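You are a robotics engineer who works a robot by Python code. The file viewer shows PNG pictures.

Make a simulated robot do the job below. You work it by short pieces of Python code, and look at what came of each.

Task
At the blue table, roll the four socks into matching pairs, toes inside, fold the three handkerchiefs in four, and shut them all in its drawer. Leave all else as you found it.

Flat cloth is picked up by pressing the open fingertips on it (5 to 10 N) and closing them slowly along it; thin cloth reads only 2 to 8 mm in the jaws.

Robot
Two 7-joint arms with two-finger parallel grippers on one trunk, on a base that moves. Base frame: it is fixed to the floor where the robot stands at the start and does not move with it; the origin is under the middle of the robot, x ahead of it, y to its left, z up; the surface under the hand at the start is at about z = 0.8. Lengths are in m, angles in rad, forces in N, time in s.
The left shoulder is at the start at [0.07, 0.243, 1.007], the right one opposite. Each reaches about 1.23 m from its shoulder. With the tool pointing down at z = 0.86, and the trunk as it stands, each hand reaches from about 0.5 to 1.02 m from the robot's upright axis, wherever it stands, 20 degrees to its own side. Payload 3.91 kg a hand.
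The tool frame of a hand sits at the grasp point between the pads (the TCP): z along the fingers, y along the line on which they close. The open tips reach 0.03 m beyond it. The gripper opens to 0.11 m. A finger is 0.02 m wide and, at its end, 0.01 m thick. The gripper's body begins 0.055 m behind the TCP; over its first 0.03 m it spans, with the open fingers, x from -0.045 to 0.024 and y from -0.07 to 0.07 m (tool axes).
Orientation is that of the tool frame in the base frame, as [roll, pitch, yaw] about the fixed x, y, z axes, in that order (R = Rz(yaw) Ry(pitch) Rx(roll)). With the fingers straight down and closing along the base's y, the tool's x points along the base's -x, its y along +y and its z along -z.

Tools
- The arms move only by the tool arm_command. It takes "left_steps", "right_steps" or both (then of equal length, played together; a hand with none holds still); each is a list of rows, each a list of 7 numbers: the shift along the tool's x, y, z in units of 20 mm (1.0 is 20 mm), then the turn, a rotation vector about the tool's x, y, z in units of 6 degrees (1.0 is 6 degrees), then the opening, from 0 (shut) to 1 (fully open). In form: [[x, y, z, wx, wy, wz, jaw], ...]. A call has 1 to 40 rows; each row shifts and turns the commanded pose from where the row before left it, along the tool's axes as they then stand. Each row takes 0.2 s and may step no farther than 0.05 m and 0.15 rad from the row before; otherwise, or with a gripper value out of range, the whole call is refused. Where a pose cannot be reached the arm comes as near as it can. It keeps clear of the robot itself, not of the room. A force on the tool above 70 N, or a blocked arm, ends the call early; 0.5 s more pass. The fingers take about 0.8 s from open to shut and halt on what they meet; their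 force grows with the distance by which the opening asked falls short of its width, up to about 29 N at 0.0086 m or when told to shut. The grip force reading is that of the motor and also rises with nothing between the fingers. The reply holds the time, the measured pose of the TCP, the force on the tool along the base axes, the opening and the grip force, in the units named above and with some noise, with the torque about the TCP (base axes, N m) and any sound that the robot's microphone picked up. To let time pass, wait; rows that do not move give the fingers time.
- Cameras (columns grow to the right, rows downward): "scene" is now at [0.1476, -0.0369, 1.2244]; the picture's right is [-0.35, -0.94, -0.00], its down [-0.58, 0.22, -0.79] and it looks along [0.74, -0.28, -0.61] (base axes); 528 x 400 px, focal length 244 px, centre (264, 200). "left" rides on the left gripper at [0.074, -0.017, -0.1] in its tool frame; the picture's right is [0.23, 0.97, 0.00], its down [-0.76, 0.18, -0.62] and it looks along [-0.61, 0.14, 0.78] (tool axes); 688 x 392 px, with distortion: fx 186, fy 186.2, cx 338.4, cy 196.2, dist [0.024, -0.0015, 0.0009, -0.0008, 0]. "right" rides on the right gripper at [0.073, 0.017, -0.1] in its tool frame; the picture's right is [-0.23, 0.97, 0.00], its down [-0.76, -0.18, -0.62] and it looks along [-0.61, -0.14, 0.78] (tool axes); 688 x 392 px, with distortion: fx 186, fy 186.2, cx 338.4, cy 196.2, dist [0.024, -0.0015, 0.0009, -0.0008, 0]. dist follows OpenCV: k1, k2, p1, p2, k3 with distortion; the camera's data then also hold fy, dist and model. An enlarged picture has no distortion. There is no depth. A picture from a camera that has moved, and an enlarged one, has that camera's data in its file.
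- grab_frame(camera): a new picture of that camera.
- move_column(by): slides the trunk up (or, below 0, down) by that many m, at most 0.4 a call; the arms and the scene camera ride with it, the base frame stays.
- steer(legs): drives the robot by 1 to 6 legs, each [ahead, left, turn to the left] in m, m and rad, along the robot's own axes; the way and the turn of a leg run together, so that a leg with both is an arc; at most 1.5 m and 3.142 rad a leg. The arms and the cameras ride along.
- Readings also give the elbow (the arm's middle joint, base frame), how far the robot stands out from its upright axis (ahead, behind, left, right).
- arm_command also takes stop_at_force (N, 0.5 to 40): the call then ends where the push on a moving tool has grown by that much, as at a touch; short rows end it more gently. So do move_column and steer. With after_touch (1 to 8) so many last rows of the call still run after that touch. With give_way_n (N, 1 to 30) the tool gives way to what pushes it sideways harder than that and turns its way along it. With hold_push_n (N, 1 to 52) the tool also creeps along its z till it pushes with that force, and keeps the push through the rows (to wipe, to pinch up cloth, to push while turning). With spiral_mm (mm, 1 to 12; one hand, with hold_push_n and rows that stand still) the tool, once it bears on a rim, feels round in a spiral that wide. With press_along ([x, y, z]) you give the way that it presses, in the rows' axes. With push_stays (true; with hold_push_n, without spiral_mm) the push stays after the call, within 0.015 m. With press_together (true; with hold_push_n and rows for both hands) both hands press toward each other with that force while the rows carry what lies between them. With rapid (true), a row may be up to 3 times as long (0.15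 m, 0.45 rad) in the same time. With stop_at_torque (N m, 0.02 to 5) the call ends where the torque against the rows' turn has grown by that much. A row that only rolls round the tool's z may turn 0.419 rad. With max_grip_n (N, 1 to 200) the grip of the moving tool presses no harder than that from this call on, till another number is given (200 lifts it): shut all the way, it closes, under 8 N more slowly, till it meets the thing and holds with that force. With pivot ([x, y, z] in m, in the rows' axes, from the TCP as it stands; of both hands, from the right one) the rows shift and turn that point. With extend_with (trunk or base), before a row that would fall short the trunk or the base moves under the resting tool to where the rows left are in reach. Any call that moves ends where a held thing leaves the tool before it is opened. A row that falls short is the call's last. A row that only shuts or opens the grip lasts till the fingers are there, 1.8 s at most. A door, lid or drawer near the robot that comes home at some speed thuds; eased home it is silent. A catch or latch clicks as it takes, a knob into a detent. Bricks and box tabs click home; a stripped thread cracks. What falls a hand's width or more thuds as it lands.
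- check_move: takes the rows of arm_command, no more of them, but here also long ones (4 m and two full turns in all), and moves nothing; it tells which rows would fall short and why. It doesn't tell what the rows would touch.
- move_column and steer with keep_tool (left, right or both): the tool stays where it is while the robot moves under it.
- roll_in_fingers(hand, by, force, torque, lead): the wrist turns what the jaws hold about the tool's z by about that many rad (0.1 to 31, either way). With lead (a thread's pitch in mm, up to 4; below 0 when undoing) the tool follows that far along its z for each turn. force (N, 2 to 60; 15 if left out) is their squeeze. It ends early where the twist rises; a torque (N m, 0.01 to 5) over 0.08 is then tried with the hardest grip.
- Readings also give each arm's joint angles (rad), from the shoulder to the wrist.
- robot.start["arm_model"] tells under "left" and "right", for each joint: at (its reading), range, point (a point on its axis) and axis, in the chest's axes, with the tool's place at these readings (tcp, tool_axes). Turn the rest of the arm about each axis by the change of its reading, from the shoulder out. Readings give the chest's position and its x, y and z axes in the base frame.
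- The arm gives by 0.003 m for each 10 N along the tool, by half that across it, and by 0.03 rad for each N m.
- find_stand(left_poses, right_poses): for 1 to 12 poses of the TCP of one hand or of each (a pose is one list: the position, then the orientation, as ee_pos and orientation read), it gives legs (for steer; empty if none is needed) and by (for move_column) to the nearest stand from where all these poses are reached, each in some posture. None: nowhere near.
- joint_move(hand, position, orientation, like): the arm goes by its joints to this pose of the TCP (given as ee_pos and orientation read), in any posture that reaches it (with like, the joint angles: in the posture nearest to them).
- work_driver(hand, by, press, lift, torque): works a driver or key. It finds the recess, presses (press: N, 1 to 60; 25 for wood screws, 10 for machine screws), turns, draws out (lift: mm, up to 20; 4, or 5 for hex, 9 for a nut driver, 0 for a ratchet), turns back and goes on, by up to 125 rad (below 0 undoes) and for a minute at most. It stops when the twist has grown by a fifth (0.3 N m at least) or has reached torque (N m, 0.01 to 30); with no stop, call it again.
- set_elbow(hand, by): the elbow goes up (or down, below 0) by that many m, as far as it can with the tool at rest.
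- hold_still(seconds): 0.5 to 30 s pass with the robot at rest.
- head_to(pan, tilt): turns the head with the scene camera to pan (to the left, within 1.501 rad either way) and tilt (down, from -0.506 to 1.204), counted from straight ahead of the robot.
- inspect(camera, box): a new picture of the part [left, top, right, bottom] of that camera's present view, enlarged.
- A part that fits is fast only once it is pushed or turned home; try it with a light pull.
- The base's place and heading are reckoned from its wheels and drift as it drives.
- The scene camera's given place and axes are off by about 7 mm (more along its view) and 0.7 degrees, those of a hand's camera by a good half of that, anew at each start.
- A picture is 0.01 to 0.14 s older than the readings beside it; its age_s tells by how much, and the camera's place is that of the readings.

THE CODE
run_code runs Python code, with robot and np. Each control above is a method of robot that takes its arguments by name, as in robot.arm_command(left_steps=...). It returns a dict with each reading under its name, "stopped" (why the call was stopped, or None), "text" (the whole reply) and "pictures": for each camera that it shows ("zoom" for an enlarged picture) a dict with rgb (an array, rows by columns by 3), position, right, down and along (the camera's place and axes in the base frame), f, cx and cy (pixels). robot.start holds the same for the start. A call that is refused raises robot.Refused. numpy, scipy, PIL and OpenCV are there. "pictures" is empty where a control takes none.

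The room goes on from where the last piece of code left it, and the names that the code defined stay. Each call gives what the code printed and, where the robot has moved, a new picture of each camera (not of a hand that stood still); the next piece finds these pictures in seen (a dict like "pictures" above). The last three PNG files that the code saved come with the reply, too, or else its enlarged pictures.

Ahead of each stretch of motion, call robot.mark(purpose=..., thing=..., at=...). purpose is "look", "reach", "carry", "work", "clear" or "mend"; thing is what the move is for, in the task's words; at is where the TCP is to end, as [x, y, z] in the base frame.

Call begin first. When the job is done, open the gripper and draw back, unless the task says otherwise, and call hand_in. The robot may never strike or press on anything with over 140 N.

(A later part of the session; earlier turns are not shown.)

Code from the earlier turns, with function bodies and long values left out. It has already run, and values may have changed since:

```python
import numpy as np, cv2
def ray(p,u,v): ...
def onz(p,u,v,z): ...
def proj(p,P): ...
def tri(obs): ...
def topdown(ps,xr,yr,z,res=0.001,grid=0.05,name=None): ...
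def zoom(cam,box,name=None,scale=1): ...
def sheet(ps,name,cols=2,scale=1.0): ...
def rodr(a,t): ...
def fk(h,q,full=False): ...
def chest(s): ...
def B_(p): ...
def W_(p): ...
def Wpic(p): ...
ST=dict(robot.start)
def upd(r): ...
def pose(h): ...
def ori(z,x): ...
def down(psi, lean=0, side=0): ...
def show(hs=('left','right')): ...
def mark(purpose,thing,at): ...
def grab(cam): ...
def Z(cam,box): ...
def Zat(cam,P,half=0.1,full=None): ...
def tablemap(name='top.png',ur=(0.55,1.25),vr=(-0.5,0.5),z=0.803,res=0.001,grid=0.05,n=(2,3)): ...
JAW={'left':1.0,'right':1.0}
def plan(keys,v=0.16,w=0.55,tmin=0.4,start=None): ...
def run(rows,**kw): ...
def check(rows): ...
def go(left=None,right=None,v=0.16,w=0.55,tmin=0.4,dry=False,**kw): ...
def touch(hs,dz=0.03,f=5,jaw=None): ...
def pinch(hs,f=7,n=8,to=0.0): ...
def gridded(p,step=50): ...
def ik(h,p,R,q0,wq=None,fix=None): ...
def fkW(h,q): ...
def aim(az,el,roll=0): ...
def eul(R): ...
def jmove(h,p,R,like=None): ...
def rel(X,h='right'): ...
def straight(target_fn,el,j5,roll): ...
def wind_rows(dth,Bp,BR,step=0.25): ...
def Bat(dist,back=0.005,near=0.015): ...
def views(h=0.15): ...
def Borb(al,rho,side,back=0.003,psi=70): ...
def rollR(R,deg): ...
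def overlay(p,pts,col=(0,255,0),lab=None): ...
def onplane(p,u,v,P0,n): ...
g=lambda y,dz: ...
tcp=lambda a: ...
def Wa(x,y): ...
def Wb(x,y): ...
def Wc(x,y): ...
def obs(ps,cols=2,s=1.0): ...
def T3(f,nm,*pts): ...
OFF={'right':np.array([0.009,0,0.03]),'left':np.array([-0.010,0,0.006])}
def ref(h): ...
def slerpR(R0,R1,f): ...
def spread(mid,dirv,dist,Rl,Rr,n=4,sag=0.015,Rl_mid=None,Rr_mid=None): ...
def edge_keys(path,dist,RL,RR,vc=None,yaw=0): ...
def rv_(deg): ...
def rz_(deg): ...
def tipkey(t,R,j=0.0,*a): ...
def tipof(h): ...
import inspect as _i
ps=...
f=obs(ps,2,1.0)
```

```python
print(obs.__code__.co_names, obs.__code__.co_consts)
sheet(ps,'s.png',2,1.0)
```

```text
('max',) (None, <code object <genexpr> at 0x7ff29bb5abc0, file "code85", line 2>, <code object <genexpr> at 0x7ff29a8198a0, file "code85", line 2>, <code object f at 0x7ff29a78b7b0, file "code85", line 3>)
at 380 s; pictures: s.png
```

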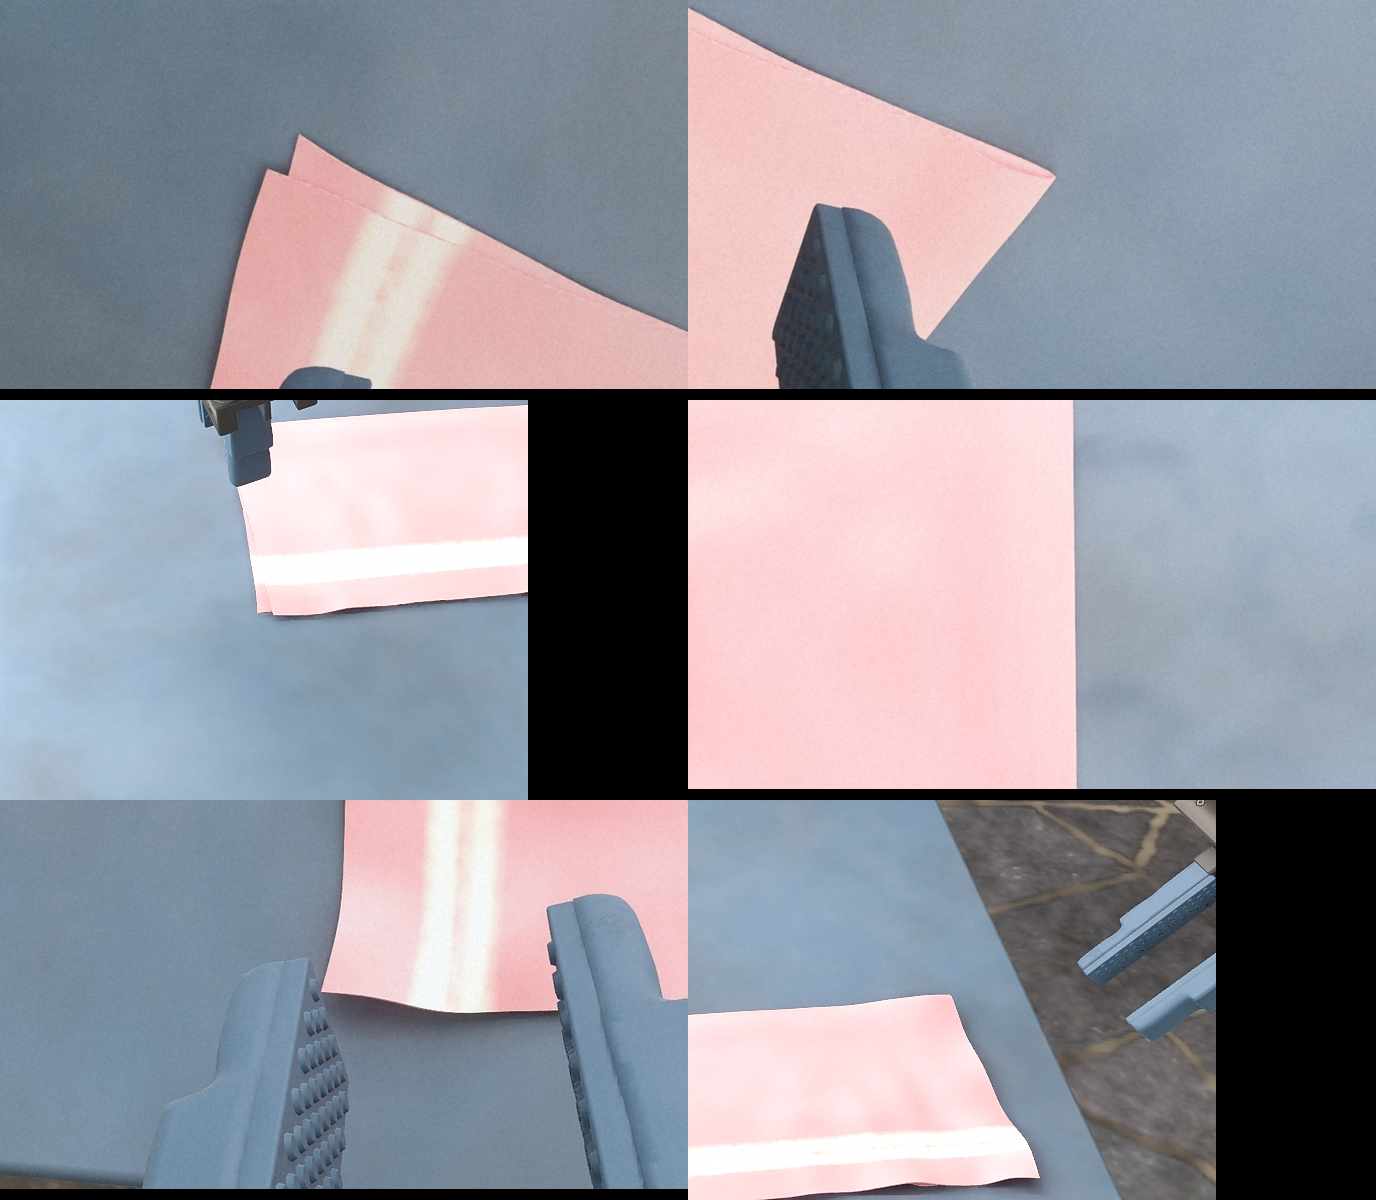

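```python
def P2(f,pt,z):
    r=f(*pt)
    return r
print(f(300,135)[1:] if isinstance(f(300,135),tuple) else type(f(300,135)))
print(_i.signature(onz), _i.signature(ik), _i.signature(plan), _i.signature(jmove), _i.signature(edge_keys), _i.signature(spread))
print(OFF)
```

```text
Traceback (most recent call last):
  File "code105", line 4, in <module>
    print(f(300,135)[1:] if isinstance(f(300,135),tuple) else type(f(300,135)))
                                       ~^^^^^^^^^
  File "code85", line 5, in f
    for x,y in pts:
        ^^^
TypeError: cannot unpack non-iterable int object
at 380 s; pictures: none, as the robot has not moved
```

```python
o=f((300,135),(267,170),(1056,177),(257,612),(322,992),(950,995),(1040,1177))
print(type(o), [ (type(x), len(x)) for x in o][:2], o[0][1:])
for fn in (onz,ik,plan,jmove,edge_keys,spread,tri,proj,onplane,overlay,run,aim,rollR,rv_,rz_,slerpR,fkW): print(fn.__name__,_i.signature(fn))
print(OFF)
for x in o: print(np.round(onz(x[0],*x[1:],0.802),4))
```

```text
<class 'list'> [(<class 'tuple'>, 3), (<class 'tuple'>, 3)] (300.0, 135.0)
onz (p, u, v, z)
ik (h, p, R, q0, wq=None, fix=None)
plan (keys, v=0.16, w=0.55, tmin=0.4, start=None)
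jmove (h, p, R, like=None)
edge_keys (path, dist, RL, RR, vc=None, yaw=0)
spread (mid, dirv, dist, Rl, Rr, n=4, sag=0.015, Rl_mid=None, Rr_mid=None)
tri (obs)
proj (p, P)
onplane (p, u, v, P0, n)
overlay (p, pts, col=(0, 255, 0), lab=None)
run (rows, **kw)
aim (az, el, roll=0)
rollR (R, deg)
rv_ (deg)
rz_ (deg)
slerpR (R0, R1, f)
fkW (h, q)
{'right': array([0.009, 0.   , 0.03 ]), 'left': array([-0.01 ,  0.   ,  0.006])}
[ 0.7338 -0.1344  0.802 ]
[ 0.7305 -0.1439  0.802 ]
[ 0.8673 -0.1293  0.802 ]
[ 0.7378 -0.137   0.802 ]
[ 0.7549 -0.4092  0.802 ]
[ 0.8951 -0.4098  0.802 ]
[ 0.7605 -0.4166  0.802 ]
at 380 s; pictures: none, as the robot has not moved
```

```python
def longrows(h,keys):
    from scipy.spatial.transform import Rotation as Ro
    p,R=pose(h); rows=[]
    for k in keys:
        p1,R1=np.array(k[0],float),k[1]
        d=R.T@(p1-p)/0.02; w=np.degrees(Ro.from_matrix(R.T@R1).as_rotvec())/6
        rows.append([*map(float,d),*map(float,w),float(k[2]/0.11)]); p,R=p1,R1
    return rows
def chk(L=None,R=None):
    kw={}
    if L: kw['left_steps']=longrows('left',L)
    if R: kw['right_steps']=longrows('right',R)
    r=robot.check_move(**kw); print(r['text'])
RLn=down(2,10,2.5); RRf=down(182,10,-2.5)
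print(np.round(RLn,2),np.round(RRf,2))
RLe=down(2,10,-15); RRe=down(182,10,15)
print(RLe[:,2],RRe[:,2])
L=[tipkey((0.76,-0.125,0.89),down(-50,10),0.032),tipkey((0.755,-0.135,0.87),down(-20,10),0.032),tipkey((0.754,-0.145,0.84),RLn,0.032),tipkey((0.754,-0.145,0.80),RLn,0.032),
   tipkey((0.765,-0.27,0.90),RLn,0.0),tipkey((0.776,-0.405,0.815),RLe,0)]
Rk=[tipkey((0.83,-0.35,0.90),down(10,0),0.032),tipkey((0.85,-0.25,0.88),down(100,5),0.032),tipkey((0.848,-0.141,0.84),RRf,0.032),tipkey((0.848,-0.141,0.80),RRf,0.032),
   tipkey((0.86,-0.266,0.90),RRf,0.0),tipkey((0.872,-0.401,0.815),RRe,0)]
chk(L,Rk)
```

```text
[[-0.98 -0.03  0.17]
 [-0.03  1.   -0.04]
 [-0.17 -0.04 -0.98]] [[ 0.98  0.04 -0.17]
 [ 0.03 -1.   -0.05]
 [-0.17  0.04 -0.98]]
[ 0.15859643  0.26451512 -0.95125124] [-0.17666174  0.25280764 -0.95125124]
every row is in reach
at 380 s; pictures: scene
```

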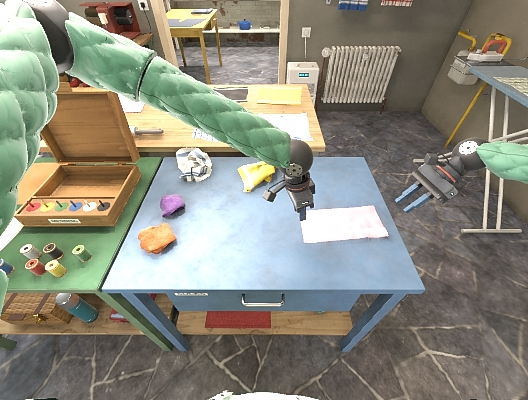

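```python
mark('reach','pink handkerchief, its two left corners',(0.80,-0.143,0.85))
L=[tipkey((0.752,-0.125,0.875),down(-45,10,1),0.032,1.5),tipkey((0.745,-0.135,0.855),down(-15,10,2),0.032,1.6),tipkey((0.754,-0.145,0.818),RLn,0.032,1.8)]
Rk=[tipkey((0.83,-0.33,0.90),down(10,-5),0.032,1.5),tipkey((0.86,-0.24,0.88),down(98,5),0.032,1.6),tipkey((0.848,-0.141,0.818),RRf,0.032,1.8)]
try:
    rl=plan(L,start=pose('left')+(0.03,)) if False else None
except Exception as e: print(e)
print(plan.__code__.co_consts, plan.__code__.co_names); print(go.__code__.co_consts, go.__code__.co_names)
out=go(left=L,right=Rk,w=1.2,dry=True)
print(type(out), out if not isinstance(out,dict) else {k:(len(v),np.round(np.abs(np.array(v)[:,3:6]).max(),2)) for k,v in out.items()})
```

```text
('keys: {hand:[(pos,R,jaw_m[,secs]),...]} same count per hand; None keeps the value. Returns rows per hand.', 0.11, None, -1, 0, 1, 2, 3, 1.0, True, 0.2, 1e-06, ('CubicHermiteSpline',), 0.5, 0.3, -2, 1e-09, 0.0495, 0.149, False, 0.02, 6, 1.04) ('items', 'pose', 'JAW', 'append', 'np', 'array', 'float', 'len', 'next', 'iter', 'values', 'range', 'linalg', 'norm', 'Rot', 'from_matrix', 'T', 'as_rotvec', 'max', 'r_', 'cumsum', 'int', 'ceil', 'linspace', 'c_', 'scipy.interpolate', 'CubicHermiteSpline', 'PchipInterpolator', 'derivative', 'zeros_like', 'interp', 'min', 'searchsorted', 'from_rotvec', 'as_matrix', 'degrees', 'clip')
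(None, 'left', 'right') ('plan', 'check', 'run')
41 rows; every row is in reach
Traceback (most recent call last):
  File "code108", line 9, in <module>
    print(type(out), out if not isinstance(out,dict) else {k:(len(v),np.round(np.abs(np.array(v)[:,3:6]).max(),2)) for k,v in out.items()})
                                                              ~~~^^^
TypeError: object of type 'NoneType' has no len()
at 380 s; pictures: scene
```

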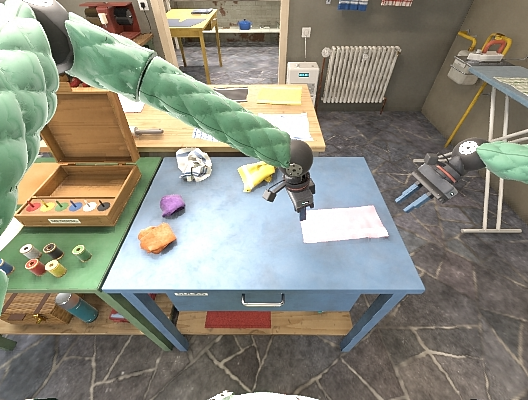

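```python
L=[tipkey((0.752,-0.125,0.875),down(-45,10,1),0.032,2.3),tipkey((0.745,-0.135,0.855),down(-15,10,2),0.032,2.2),tipkey((0.754,-0.145,0.818),RLn,0.032,2.1)]
Rk=[tipkey((0.83,-0.33,0.90),down(10,-5),0.032,2.3),tipkey((0.86,-0.24,0.88),down(98,5),0.032,2.2),tipkey((0.848,-0.141,0.818),RRf,0.032,2.1)]
rows=plan({'left':L,'right':Rk},w=1.2); print({k:len(v) for k,v in rows.items()})
r=go(left=L,right=Rk,w=1.2)
show()
ps=[Zat('left',[0.754,-0.145,0.803],0.05),Zat('right',[0.848,-0.141,0.803],0.05)]
sheet(ps,'s.png',2,1.0); f=obs(ps,2,1.0)
```

```text
{'left': 39, 'right': 39}
["left joints allow a turn about the tool's z of: [4.887, -1.92]", "right joints allow a turn about the tool's z of: [5.061, -0.873]"]
left p [ 0.749  -0.1437  0.8475] z [ 0.17 -0.03 -0.98] x [-0.99 -0.03 -0.17] w 0.0331 gf 0.0 F [ 0.3 -0.4  0.4] q [ 1.69  0.15 -2.14  1.94  1.27 -1.03  1.92] elb [0.76 0.29 1.31]
right p [ 0.8537 -0.139   0.846 ] z [-0.17 -0.05 -0.98] x [ 0.98  0.04 -0.17] w 0.0323 gf 0.0 F [-0.4 -1.4  0.1] q [ 1.57  0.62 -2.    1.8   1.6  -1.27 -2.03] elb [ 0.67 -0.54  1.25]
t 388.3 stopped None
at 388 s; pictures: scene, right, left, s.png
```

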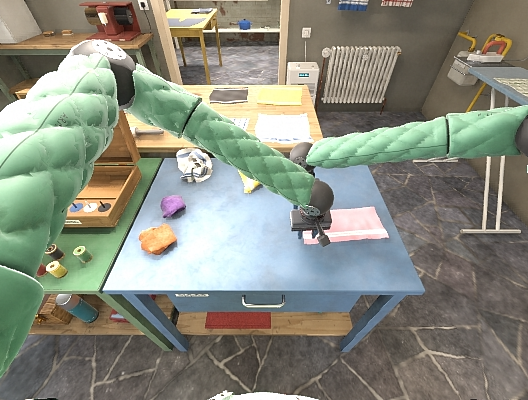

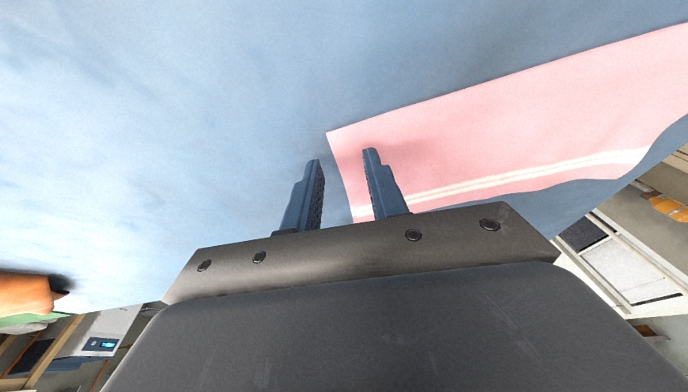

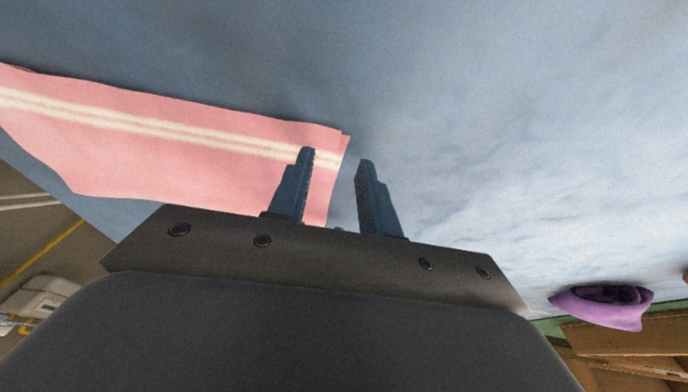

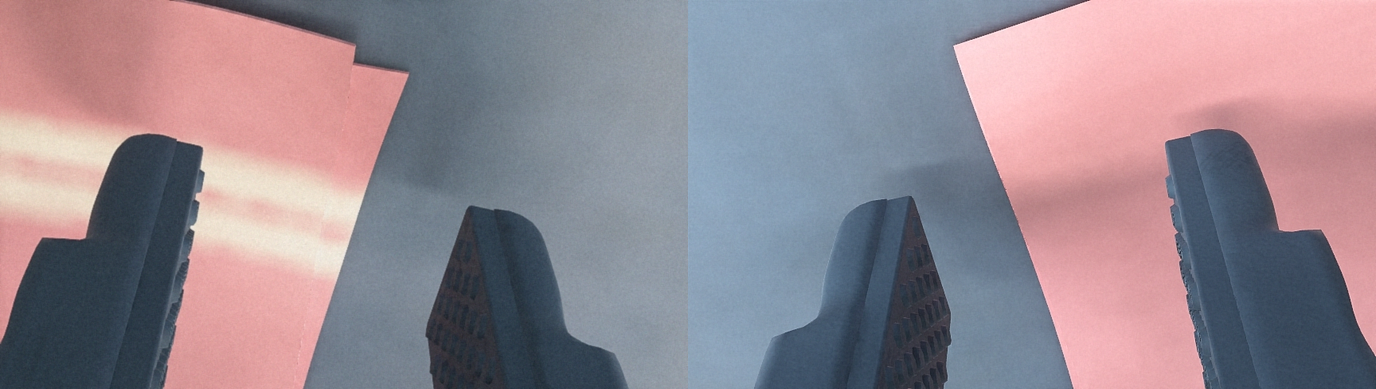

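```python
for x in f((409,73),(355,45),(345,260),(954,45),(1030,250)): print(np.round(onz(x[0],*x[1:],0.8025),4))
for h in ('left','right'):
    p,R=pose(h); t=tipof(h); print(h,np.round(t,4), np.round(t+0.016*R[:,1],4), np.round(t-0.016*R[:,1],4))
print(JAW)
```

```text
[ 0.7332 -0.1414  0.8025]
[ 0.7315 -0.1493  0.8025]
[ 0.7665 -0.1415  0.8025]
[ 0.8728 -0.1354  0.8025]
[ 0.837  -0.1389  0.8025]
left [ 0.7541 -0.1447  0.818 ] [ 0.7537 -0.1287  0.8173] [ 0.7545 -0.1607  0.8186]
right [ 0.8485 -0.1406  0.8165] [ 0.8492 -0.1565  0.8172] [ 0.8478 -0.1246  0.8158]
{'left': 0.2909090909090909, 'right': 0.2909090909090909}
at 388 s; pictures: none, as the robot has not moved
```

```python
for x,z in zip(f((202,146),(470,206),(1166,141),(911,196)),(0.817,0.8156,0.8155,0.814)): print(np.round(onz(x[0],*x[1:],z),4))
```

```text
[ 0.7427 -0.1656  0.817 ]
[ 0.7421 -0.1298  0.8156]
[ 0.8608 -0.1599  0.8155]
[ 0.8593 -0.1259  0.814 ]
at 388 s; pictures: none, as the robot has not moved
```

```python
def pinch2(hs,shift,f=6,n=8,to=0.0,dz=-0.0005):
    # shift: {hand: W vector of the whole sideways way during closing}
    rows={}
    for h in hs:
        p,R=pose(h); j=JAW[h]
        d=R.T@(np.array(shift[h],float)+[0,0,dz])/0.02/n
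        rr=[[0,0,0,0,0,0,float(j)]]*2
        for x in np.linspace(j,to/0.11,n+1)[1:]: rr.append([*map(float,d),0,0,0,float(x)])
        rr+=[[0,0,0,0,0,0,float(to/0.11)]]*2
        rows[h]=rr
    return run(rows,hold_push_n=f)
mark('work','pink handkerchief, pinch both left corners',(0.80,-0.146,0.83))
r=go(left=[tipkey((0.754,-0.149,0.808),RLn,0.032,0.5)],right=[tipkey((0.848,-0.143,0.808),RRf,0.032,0.5)])
r=touch(['left','right'],0.012,3); show()
r=pinch2(['left','right'],{'left':(0,-0.012,0),'right':(0,-0.012,0)},f=6); show()
ps=[Zat('left',tipof('left'),0.05),Zat('right',tipof('right'),0.05)]
sheet(ps,'s.png',2,1.0)
```

```text
["left joints allow a turn about the tool's z of: [5.061, -1.92]", "right joints allow a turn about the tool's z of: [5.061, -0.873]"]
["left joints allow a turn about the tool's z of: [5.061, -2.094]", "right joints allow a turn about the tool's z of: [5.061, -0.873]", "stopped in row 3 (right hand): the force on the tool changed by as much as was asked; the commanded pose now lies on the row's line, as far along as the tool got"]
left p [ 0.7486 -0.1476  0.8322] z [ 0.18 -0.04 -0.98] x [-0.98 -0.03 -0.18] w 0.0331 gf 0.0 F [ 0.  -0.3  2.1] q [ 1.67  0.14 -2.14  1.92  1.23 -1.02  1.94] elb [0.76 0.28 1.29]
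right p [ 0.853  -0.1412  0.8321] z [-0.17 -0.05 -0.98] x [ 0.98  0.03 -0.17] w 0.0325 gf 0.3 F [-0.5 -0.9  0.6] q [ 1.55  0.62 -2.    1.79  1.59 -1.26 -2.04] elb [ 0.67 -0.54  1.24]
t 390.5 stopped stopped in row 3 (right hand): the force on the tool changed by as much as was asked; the commanded pose now lies on the row's line, as far along as the tool got
["left joints allow a turn about the tool's z of: [5.061, -2.094]", "right joints allow a turn about the tool's z of: [5.061, -0.873]"]
left p [ 0.7491 -0.1596  0.8325] z [ 0.18 -0.03 -0.98] x [-0.98 -0.04 -0.17] w 0.0026 gf 8.6 F [0.8 0.9 4.7] q [ 1.66  0.13 -2.13  1.9   1.25 -1.04  1.93] elb [0.76 0.27 1.29]
right p [ 0.8525 -0.1531  0.8324] z [-0.17 -0.05 -0.98] x [ 0.98  0.03 -0.18] w 0.0046 gf 3.0 F [-1.4  0.4  5.1] q [ 1.55  0.64 -2.    1.8   1.59 -1.26 -2.05] elb [ 0.67 -0.55  1.24]
t 393.3 stopped None
at 393 s; pictures: scene, right, left, s.png
```

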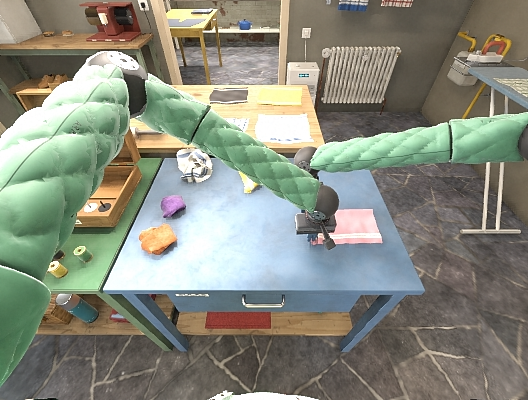

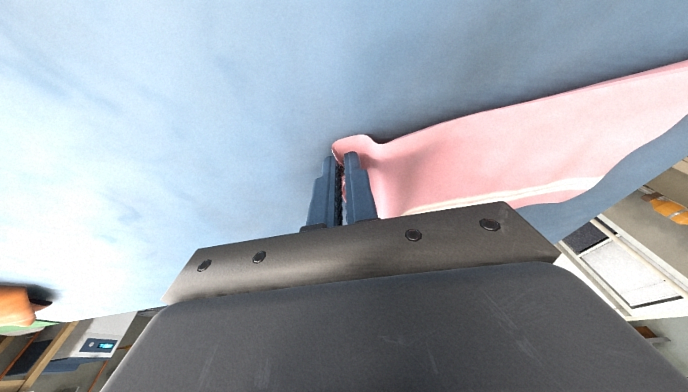

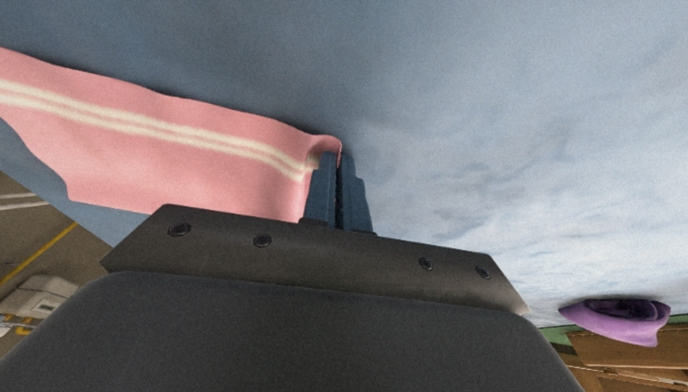

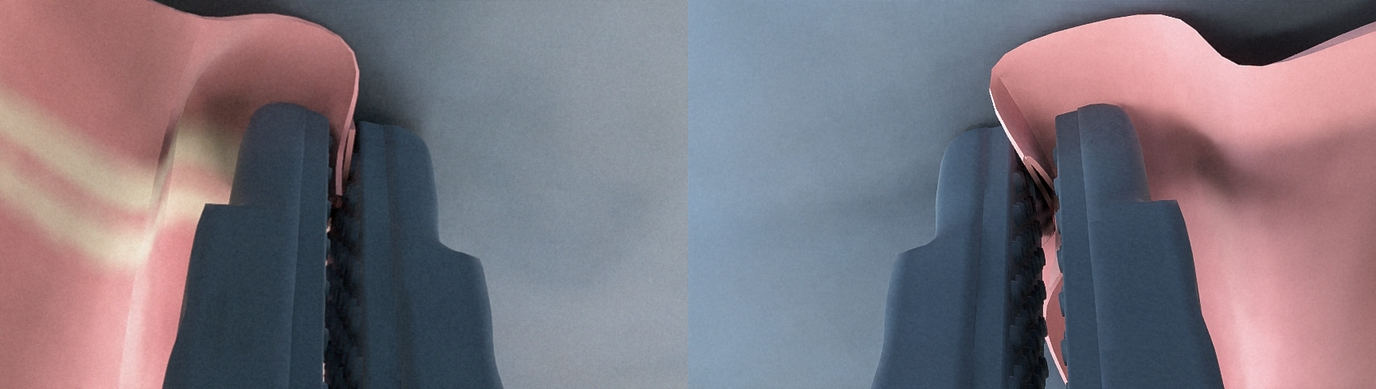

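```python
p=Zat('scene',[0.83,-0.40,0.803],0.09); sheet([p],'s0.png',1,1.5)
tl,tr=tipof('left'),tipof('right')
r=go(left=[tipkey(tl+[0,0,0.002],RLn,0,0.4),tipkey(tl+[0,0,0.003],RLn,0,0.4)],right=[tipkey(tr+[0,0,0.002],RRf,0,0.4),tipkey(tr+[0,0,0.003],RRf,0,0.4)]); show()
def fold2keys(a,b,R0,R1,H=0.095,zend=0.835,back=0.028):
    a=np.array(a,float); b=np.array(b,float); d=b-a; d[2]=0; e=d/np.linalg.norm(d)
    ks=[]
    for s,z,fr,t in ((0.2,0.80+H*0.55,0.15,0.6),(0.5,0.80+H,0.45,0.7),(0.72,0.80+H*0.72,0.8,0.6)):
        q=a+s*d; q[2]=z; ks.append(tipkey(q,slerpR(R0,R1,fr),0,t))
    q=b-back*e; q[2]=zend; ks.append(tipkey(q,R1,0,0.7))
    return ks
RLe=down(2,10,-15); RRe=down(182,10,15)
if min(ST['left']['grip_force'] if 'left' in ST and 'grip_force' in ST['left'] else 99, 99)>0:
    mark('work','pink handkerchief, second fold',(0.825,-0.38,0.86))
    L=fold2keys(tl,(0.777,-0.399,0.812),RLn,RLe); Rk=fold2keys(tr,(0.872,-0.395,0.812),RRf,RRe)
    go(left=L,right=Rk,dry=True)
```

```text
["left joints allow a turn about the tool's z of: [5.061, -2.094]", "right joints allow a turn about the tool's z of: [5.061, -0.873]"]
left p [ 0.7489 -0.16    0.8338] z [ 0.18 -0.04 -0.98] x [-0.98 -0.03 -0.18] w 0.0024 gf 8.6 F [ 1.2 -0.3  0.2] q [ 1.66  0.13 -2.13  1.91  1.23 -1.03  1.94] elb [0.76 0.27 1.29]
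right p [ 0.8528 -0.1539  0.8335] z [-0.18 -0.05 -0.98] x [ 0.98  0.03 -0.18] w 0.0022 gf 29.4 F [-1.6 -1.   0.3] q [ 1.55  0.64 -2.    1.8   1.59 -1.26 -2.05] elb [ 0.67 -0.55  1.24]
t 395.1 stopped None
13 rows; every row is in reach
at 395 s; pictures: scene, s0.png
```

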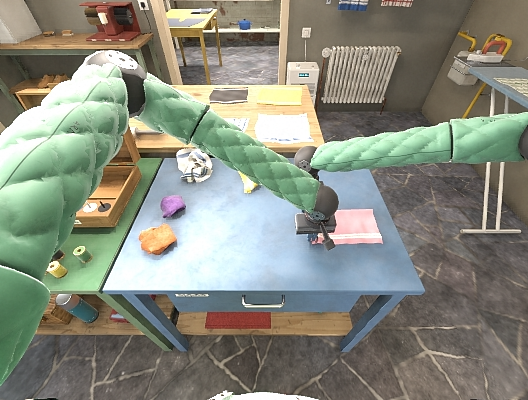

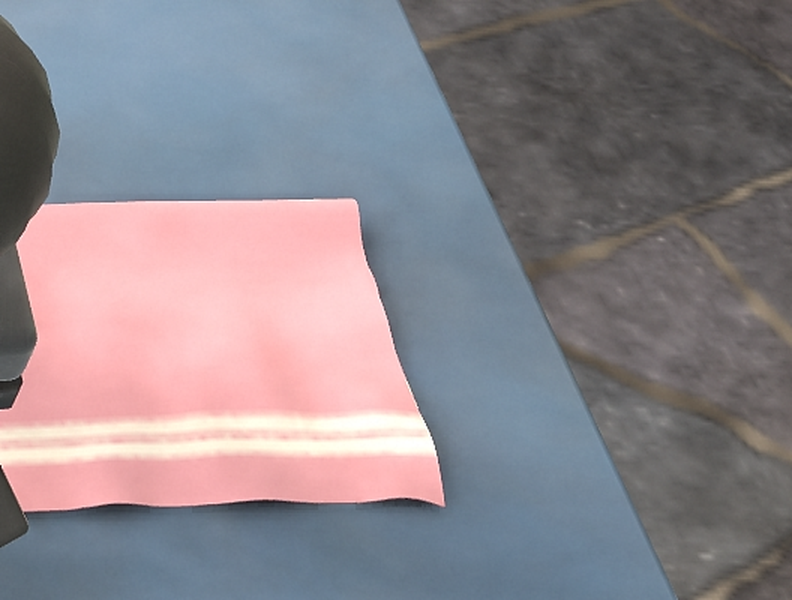

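```python
A=onz(p,355/1.5,199/1.5,0.803); Bq=onz(p,444/1.5,506/1.5,0.803); print(np.round(A,4),np.round(Bq,4), np.round(onz(p,50/1.5,205/1.5,0.803),4), np.round(onz(p,30/1.5,511/1.5,0.803),4))
print(tl,tr)
```

```text
[ 0.8823 -0.4007  0.803 ] [ 0.7359 -0.3869  0.803 ] [ 0.8798 -0.2769  0.803 ] [ 0.7346 -0.2386  0.803 ]
[ 0.75433007 -0.16060587  0.80298375] [ 0.84731563 -0.15458948  0.8028915 ]
at 395 s; pictures: none, as the robot has not moved
```

```python
pl,pr=grab('left'),grab('right')
ps=[Z('left',[0,30,380,247]),Z('right',[310,40,688,255]),Zat('left',tipof('left'),0.035),Zat('right',tipof('right'),0.035)]
sheet(ps,'s.png',2,1.0); f=obs(ps,2,1.0)
```

```text
at 395 s; pictures: s.png
```

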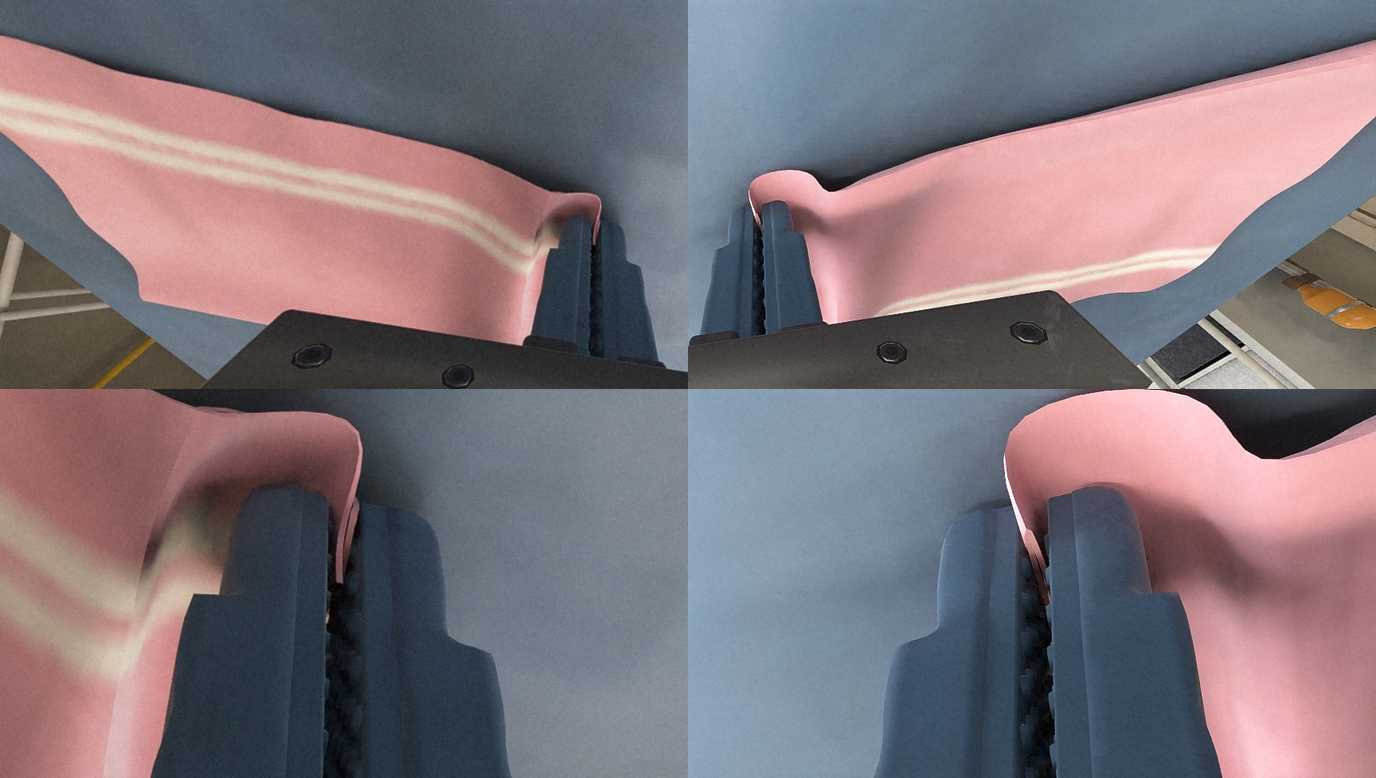

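```python
RLe=down(-3,10,-15); RRe=down(177,10,15)
mark('work','pink handkerchief, second fold',(0.81,-0.36,0.865))
L=fold2keys(tl,(0.760,-0.376,0.812),RLn,RLe,H=0.10); Rk=fold2keys(tr,(0.854,-0.385,0.812),RRf,RRe,H=0.10)
for k in L+Rk: pass
L=[(k[0],k[1],k[2],k[3]*1.3) for k in L]; Rk=[(k[0],k[1],k[2],k[3]*1.3) for k in Rk]
r=go(left=L,right=Rk); show()
ps=[Z('left',[100,20,560,282]),Z('right',[130,20,590,282]),Zat('scene',[0.81,-0.33,0.81],0.11)]
sheet(ps,'s.png',2,1.0); f=obs(ps,2,1.0)
```

```text
["left joints allow a turn about the tool's z of: [4.538, -1.222]", "right joints allow a turn about the tool's z of: [5.585, -0.524]"]
left p [ 0.7534 -0.3559  0.8626] z [ 0.18  0.25 -0.95] x [-0.98  0.05 -0.17] w 0.0024 gf 8.0 F [ 0.7 -0.5  0.4] q [ 1.59 -0.27 -2.    1.44  1.5  -1.41  1.71] elb [0.73 0.06 1.26]
right p [ 0.8572 -0.3649  0.8631] z [-0.15  0.27 -0.95] x [ 0.98 -0.06 -0.17] w 0.0022 gf 29.1 F [-1.1 -0.6  0.2] q [ 1.53  1.05 -1.92  1.79  1.78 -1.14 -2.43] elb [ 0.51 -0.7   1.24]
t 398.9 stopped None
at 399 s; pictures: scene, right, left, s.png
```

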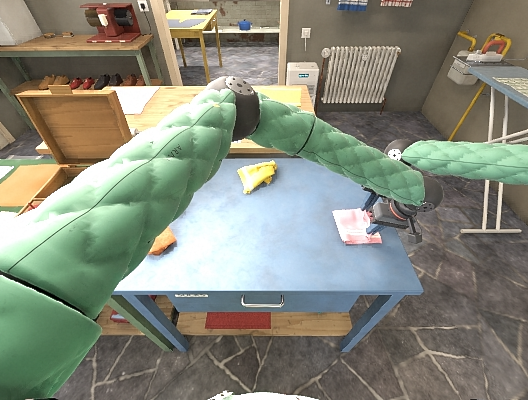

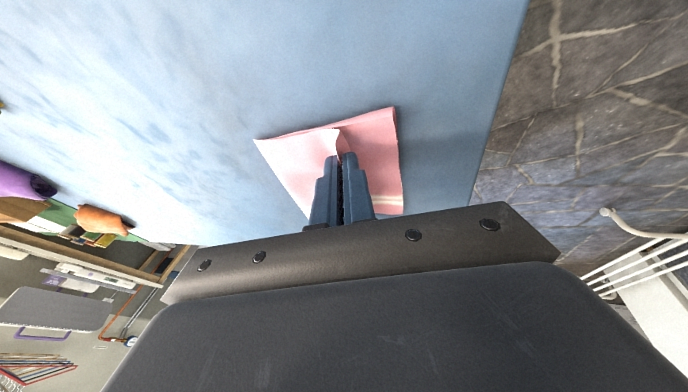

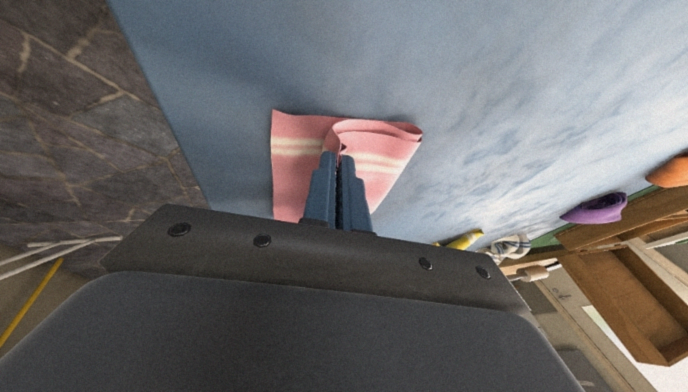

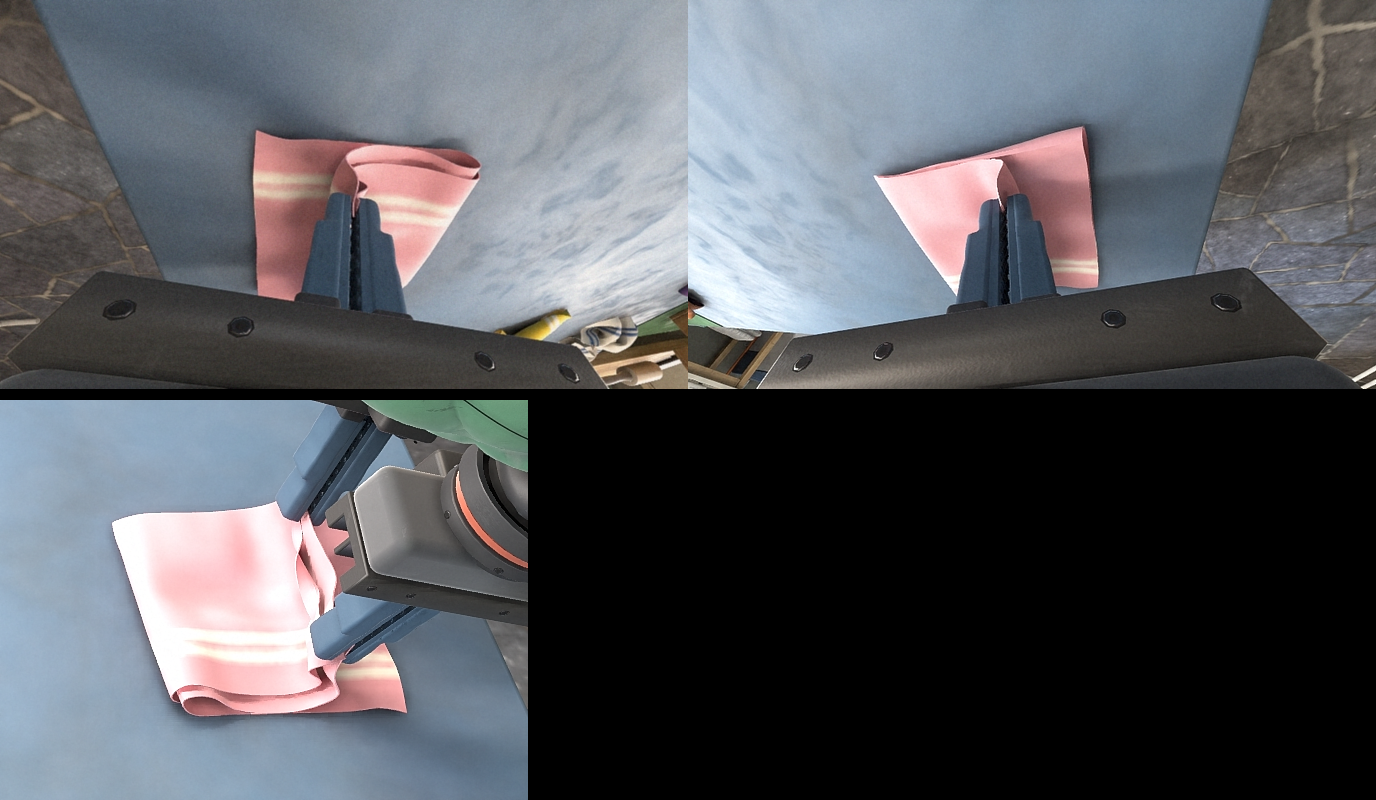

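```python
for x,z in zip(f((256,130),(1085,126),(480,165),(875,176),(406,712),(172,700),(113,522)),(0.803,0.803,0.808,0.808,0.803,0.808,0.81)): print(np.round(onz(x[0],*x[1:],z),4))
print(tipof('left'),tipof('right'))
```

```text
[ 0.7326 -0.3963  0.803 ]
[ 0.877  -0.4005  0.803 ]
[ 0.7371 -0.2658  0.808 ]
[ 0.8773 -0.2707  0.808 ]
[ 0.7378 -0.3894  0.803 ]
[ 0.7431 -0.2636  0.808 ]
[ 0.8682 -0.2564  0.81  ]
[ 0.75866975 -0.34833776  0.83404883] [ 0.85271886 -0.35688756  0.83453565]
at 399 s; pictures: none, as the robot has not moved
```

```python
ps=[Zat('left',tipof('left'),0.035),Zat('right',tipof('right'),0.035),Zat('scene',[0.80,-0.35,0.83],0.06)]
sheet(ps,'s.png',2,1.0); f=obs(ps,2,1.0)
```

```text
at 399 s; pictures: s.png
```

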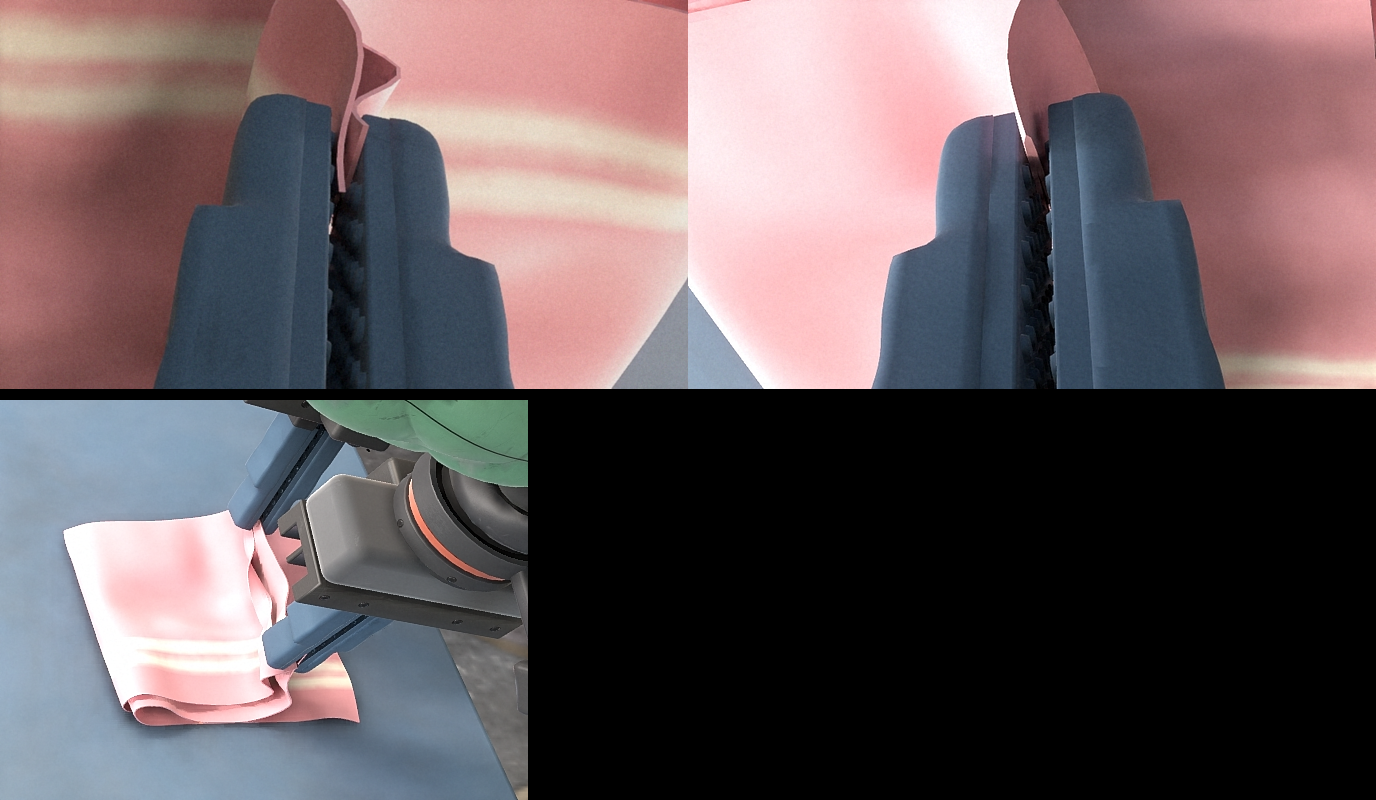

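```python
RLe2=down(-3,10,-22); RRe2=down(177,10,22)
r=go(left=[tipkey((0.758,-0.377,0.813),RLe2,0,0.9)],right=[tipkey((0.852,-0.384,0.813),RRe2,0,0.9)]); show()
ps=[Z('left',[200,60,480,220]),Z('right',[200,60,480,220])]
mark('clear','pink handkerchief',(0.81,-0.42,0.91))
r=go(left=[tipkey((0.758,-0.381,0.815),RLe2,0.022,0.6),tipkey((0.752,-0.402,0.85),RLe2,0.028,0.6),tipkey((0.745,-0.39,0.90),down(-3,10,-10),0.03,0.6)],
     right=[tipkey((0.852,-0.388,0.815),RRe2,0.022,0.6),tipkey((0.86,-0.409,0.85),RRe2,0.028,0.6),tipkey((0.88,-0.40,0.90),down(170,10,10),0.03,0.6)]); show()
ps+=[Zat('left',[0.81,-0.33,0.803],0.12),Zat('right',[0.81,-0.33,0.803],0.12),Zat('scene',[0.81,-0.33,0.803],0.11)]
sheet(ps,'s.png',2,1.0); f=obs(ps,2,1.0)
```

```text
["left joints allow a turn about the tool's z of: [4.538, -1.396]", "right joints allow a turn about the tool's z of: [5.76, -0.349]"]
left p [ 0.7524 -0.388   0.841 ] z [ 0.18  0.37 -0.91] x [-0.98  0.05 -0.17] w 0.0024 gf 8.6 F [ 1.1 -0.7  1.4] q [ 1.48 -0.35 -1.95  1.29  1.42 -1.61  1.66] elb [0.71 0.02 1.2 ]
right p [ 0.8557 -0.3953  0.8411] z [-0.14  0.38 -0.91] x [ 0.98 -0.05 -0.17] w 0.0022 gf 28.8 F [-1.6 -0.8  0.3] q [ 1.48  1.1  -1.9   1.74  1.89 -1.08 -2.58] elb [ 0.49 -0.71  1.22]
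t 400.4 stopped None
["left joints allow a turn about the tool's z of: [4.712, -1.571]", "right joints allow a turn about the tool's z of: [5.411, -0.524]"]
left p [ 0.7397 -0.3934  0.9296] z [ 0.18  0.16 -0.97] x [-0.98  0.05 -0.18] w 0.029 gf 0.1 F [ 0.2 -0.3  0.4] q [ 1.54 -0.25 -1.81  1.47  1.4  -1.52  1.71] elb [0.73 0.07 1.24]
right p [ 0.8848 -0.4055  0.9288] z [-0.14  0.21 -0.97] x [ 0.97 -0.17 -0.18] w 0.0286 gf 0.1 F [-0.6 -0.7  0. ] q [ 1.61  1.08 -1.88  1.75  1.79 -1.28 -2.36] elb [ 0.5  -0.71  1.26]
t 403.3 stopped None
at 403 s; pictures: scene, right, left, s.png
```

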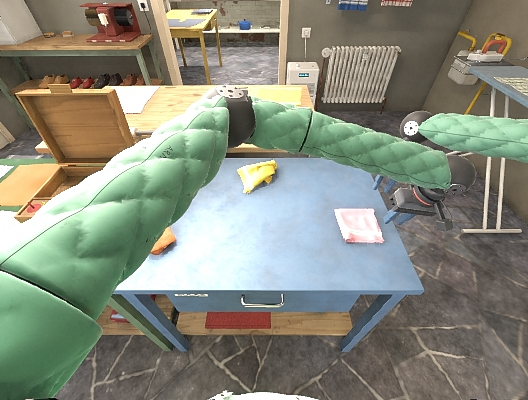

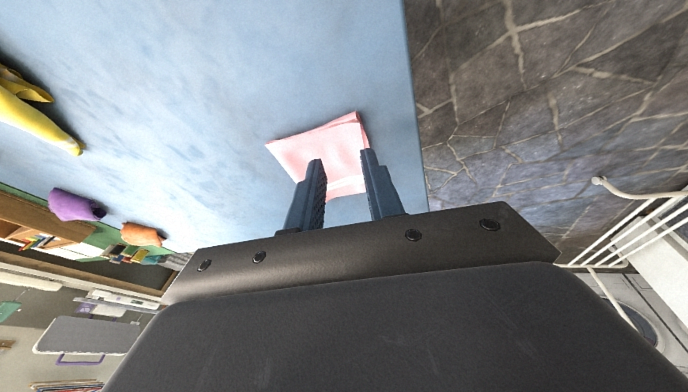

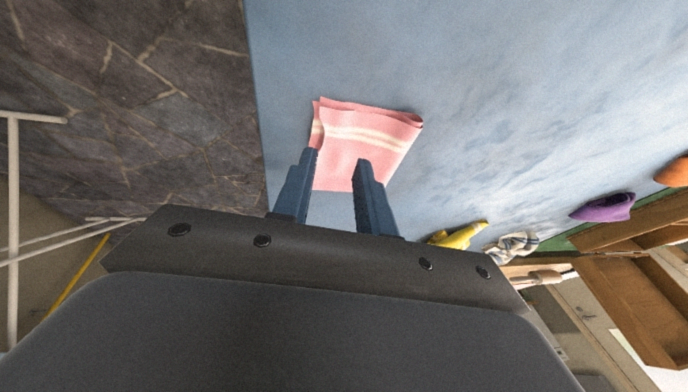

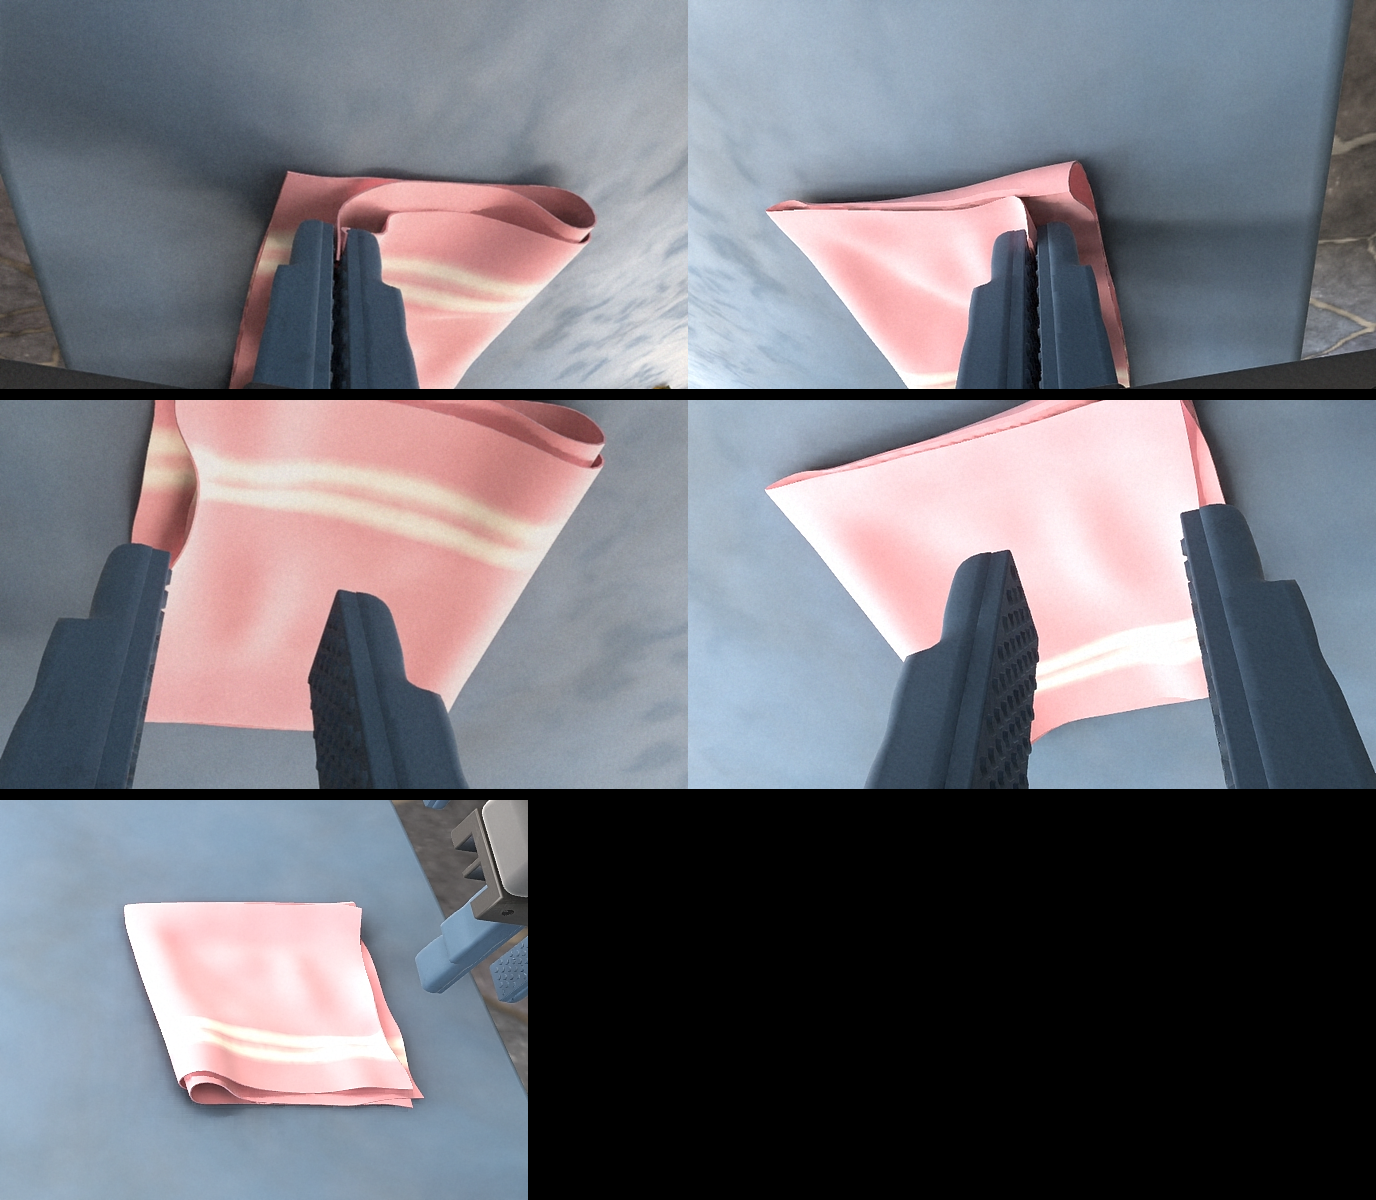

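```python
for x,z in zip(f((125,906),(354,903),(412,1106),(180,1085)),(0.808,0.806,0.803,0.812)): print(np.round(onz(x[0],*x[1:],z),4))
ps=[Zat('scene',[1.06,0.02,0.815],0.10),Zat('right',[1.05,0.02,0.815],0.11),Zat('left',[1.05,0.02,0.815],0.12),Zat('scene',[0.99,0.04,0.81],0.045)]
sheet(ps,'s.png',2,1.3); f=obs(ps,2,1.3)
```

```text
[ 0.8769 -0.2653  0.808 ]
[ 0.8798 -0.4035  0.806 ]
[ 0.7378 -0.391   0.803 ]
[ 0.746 -0.267  0.812]
at 403 s; pictures: s.png
```

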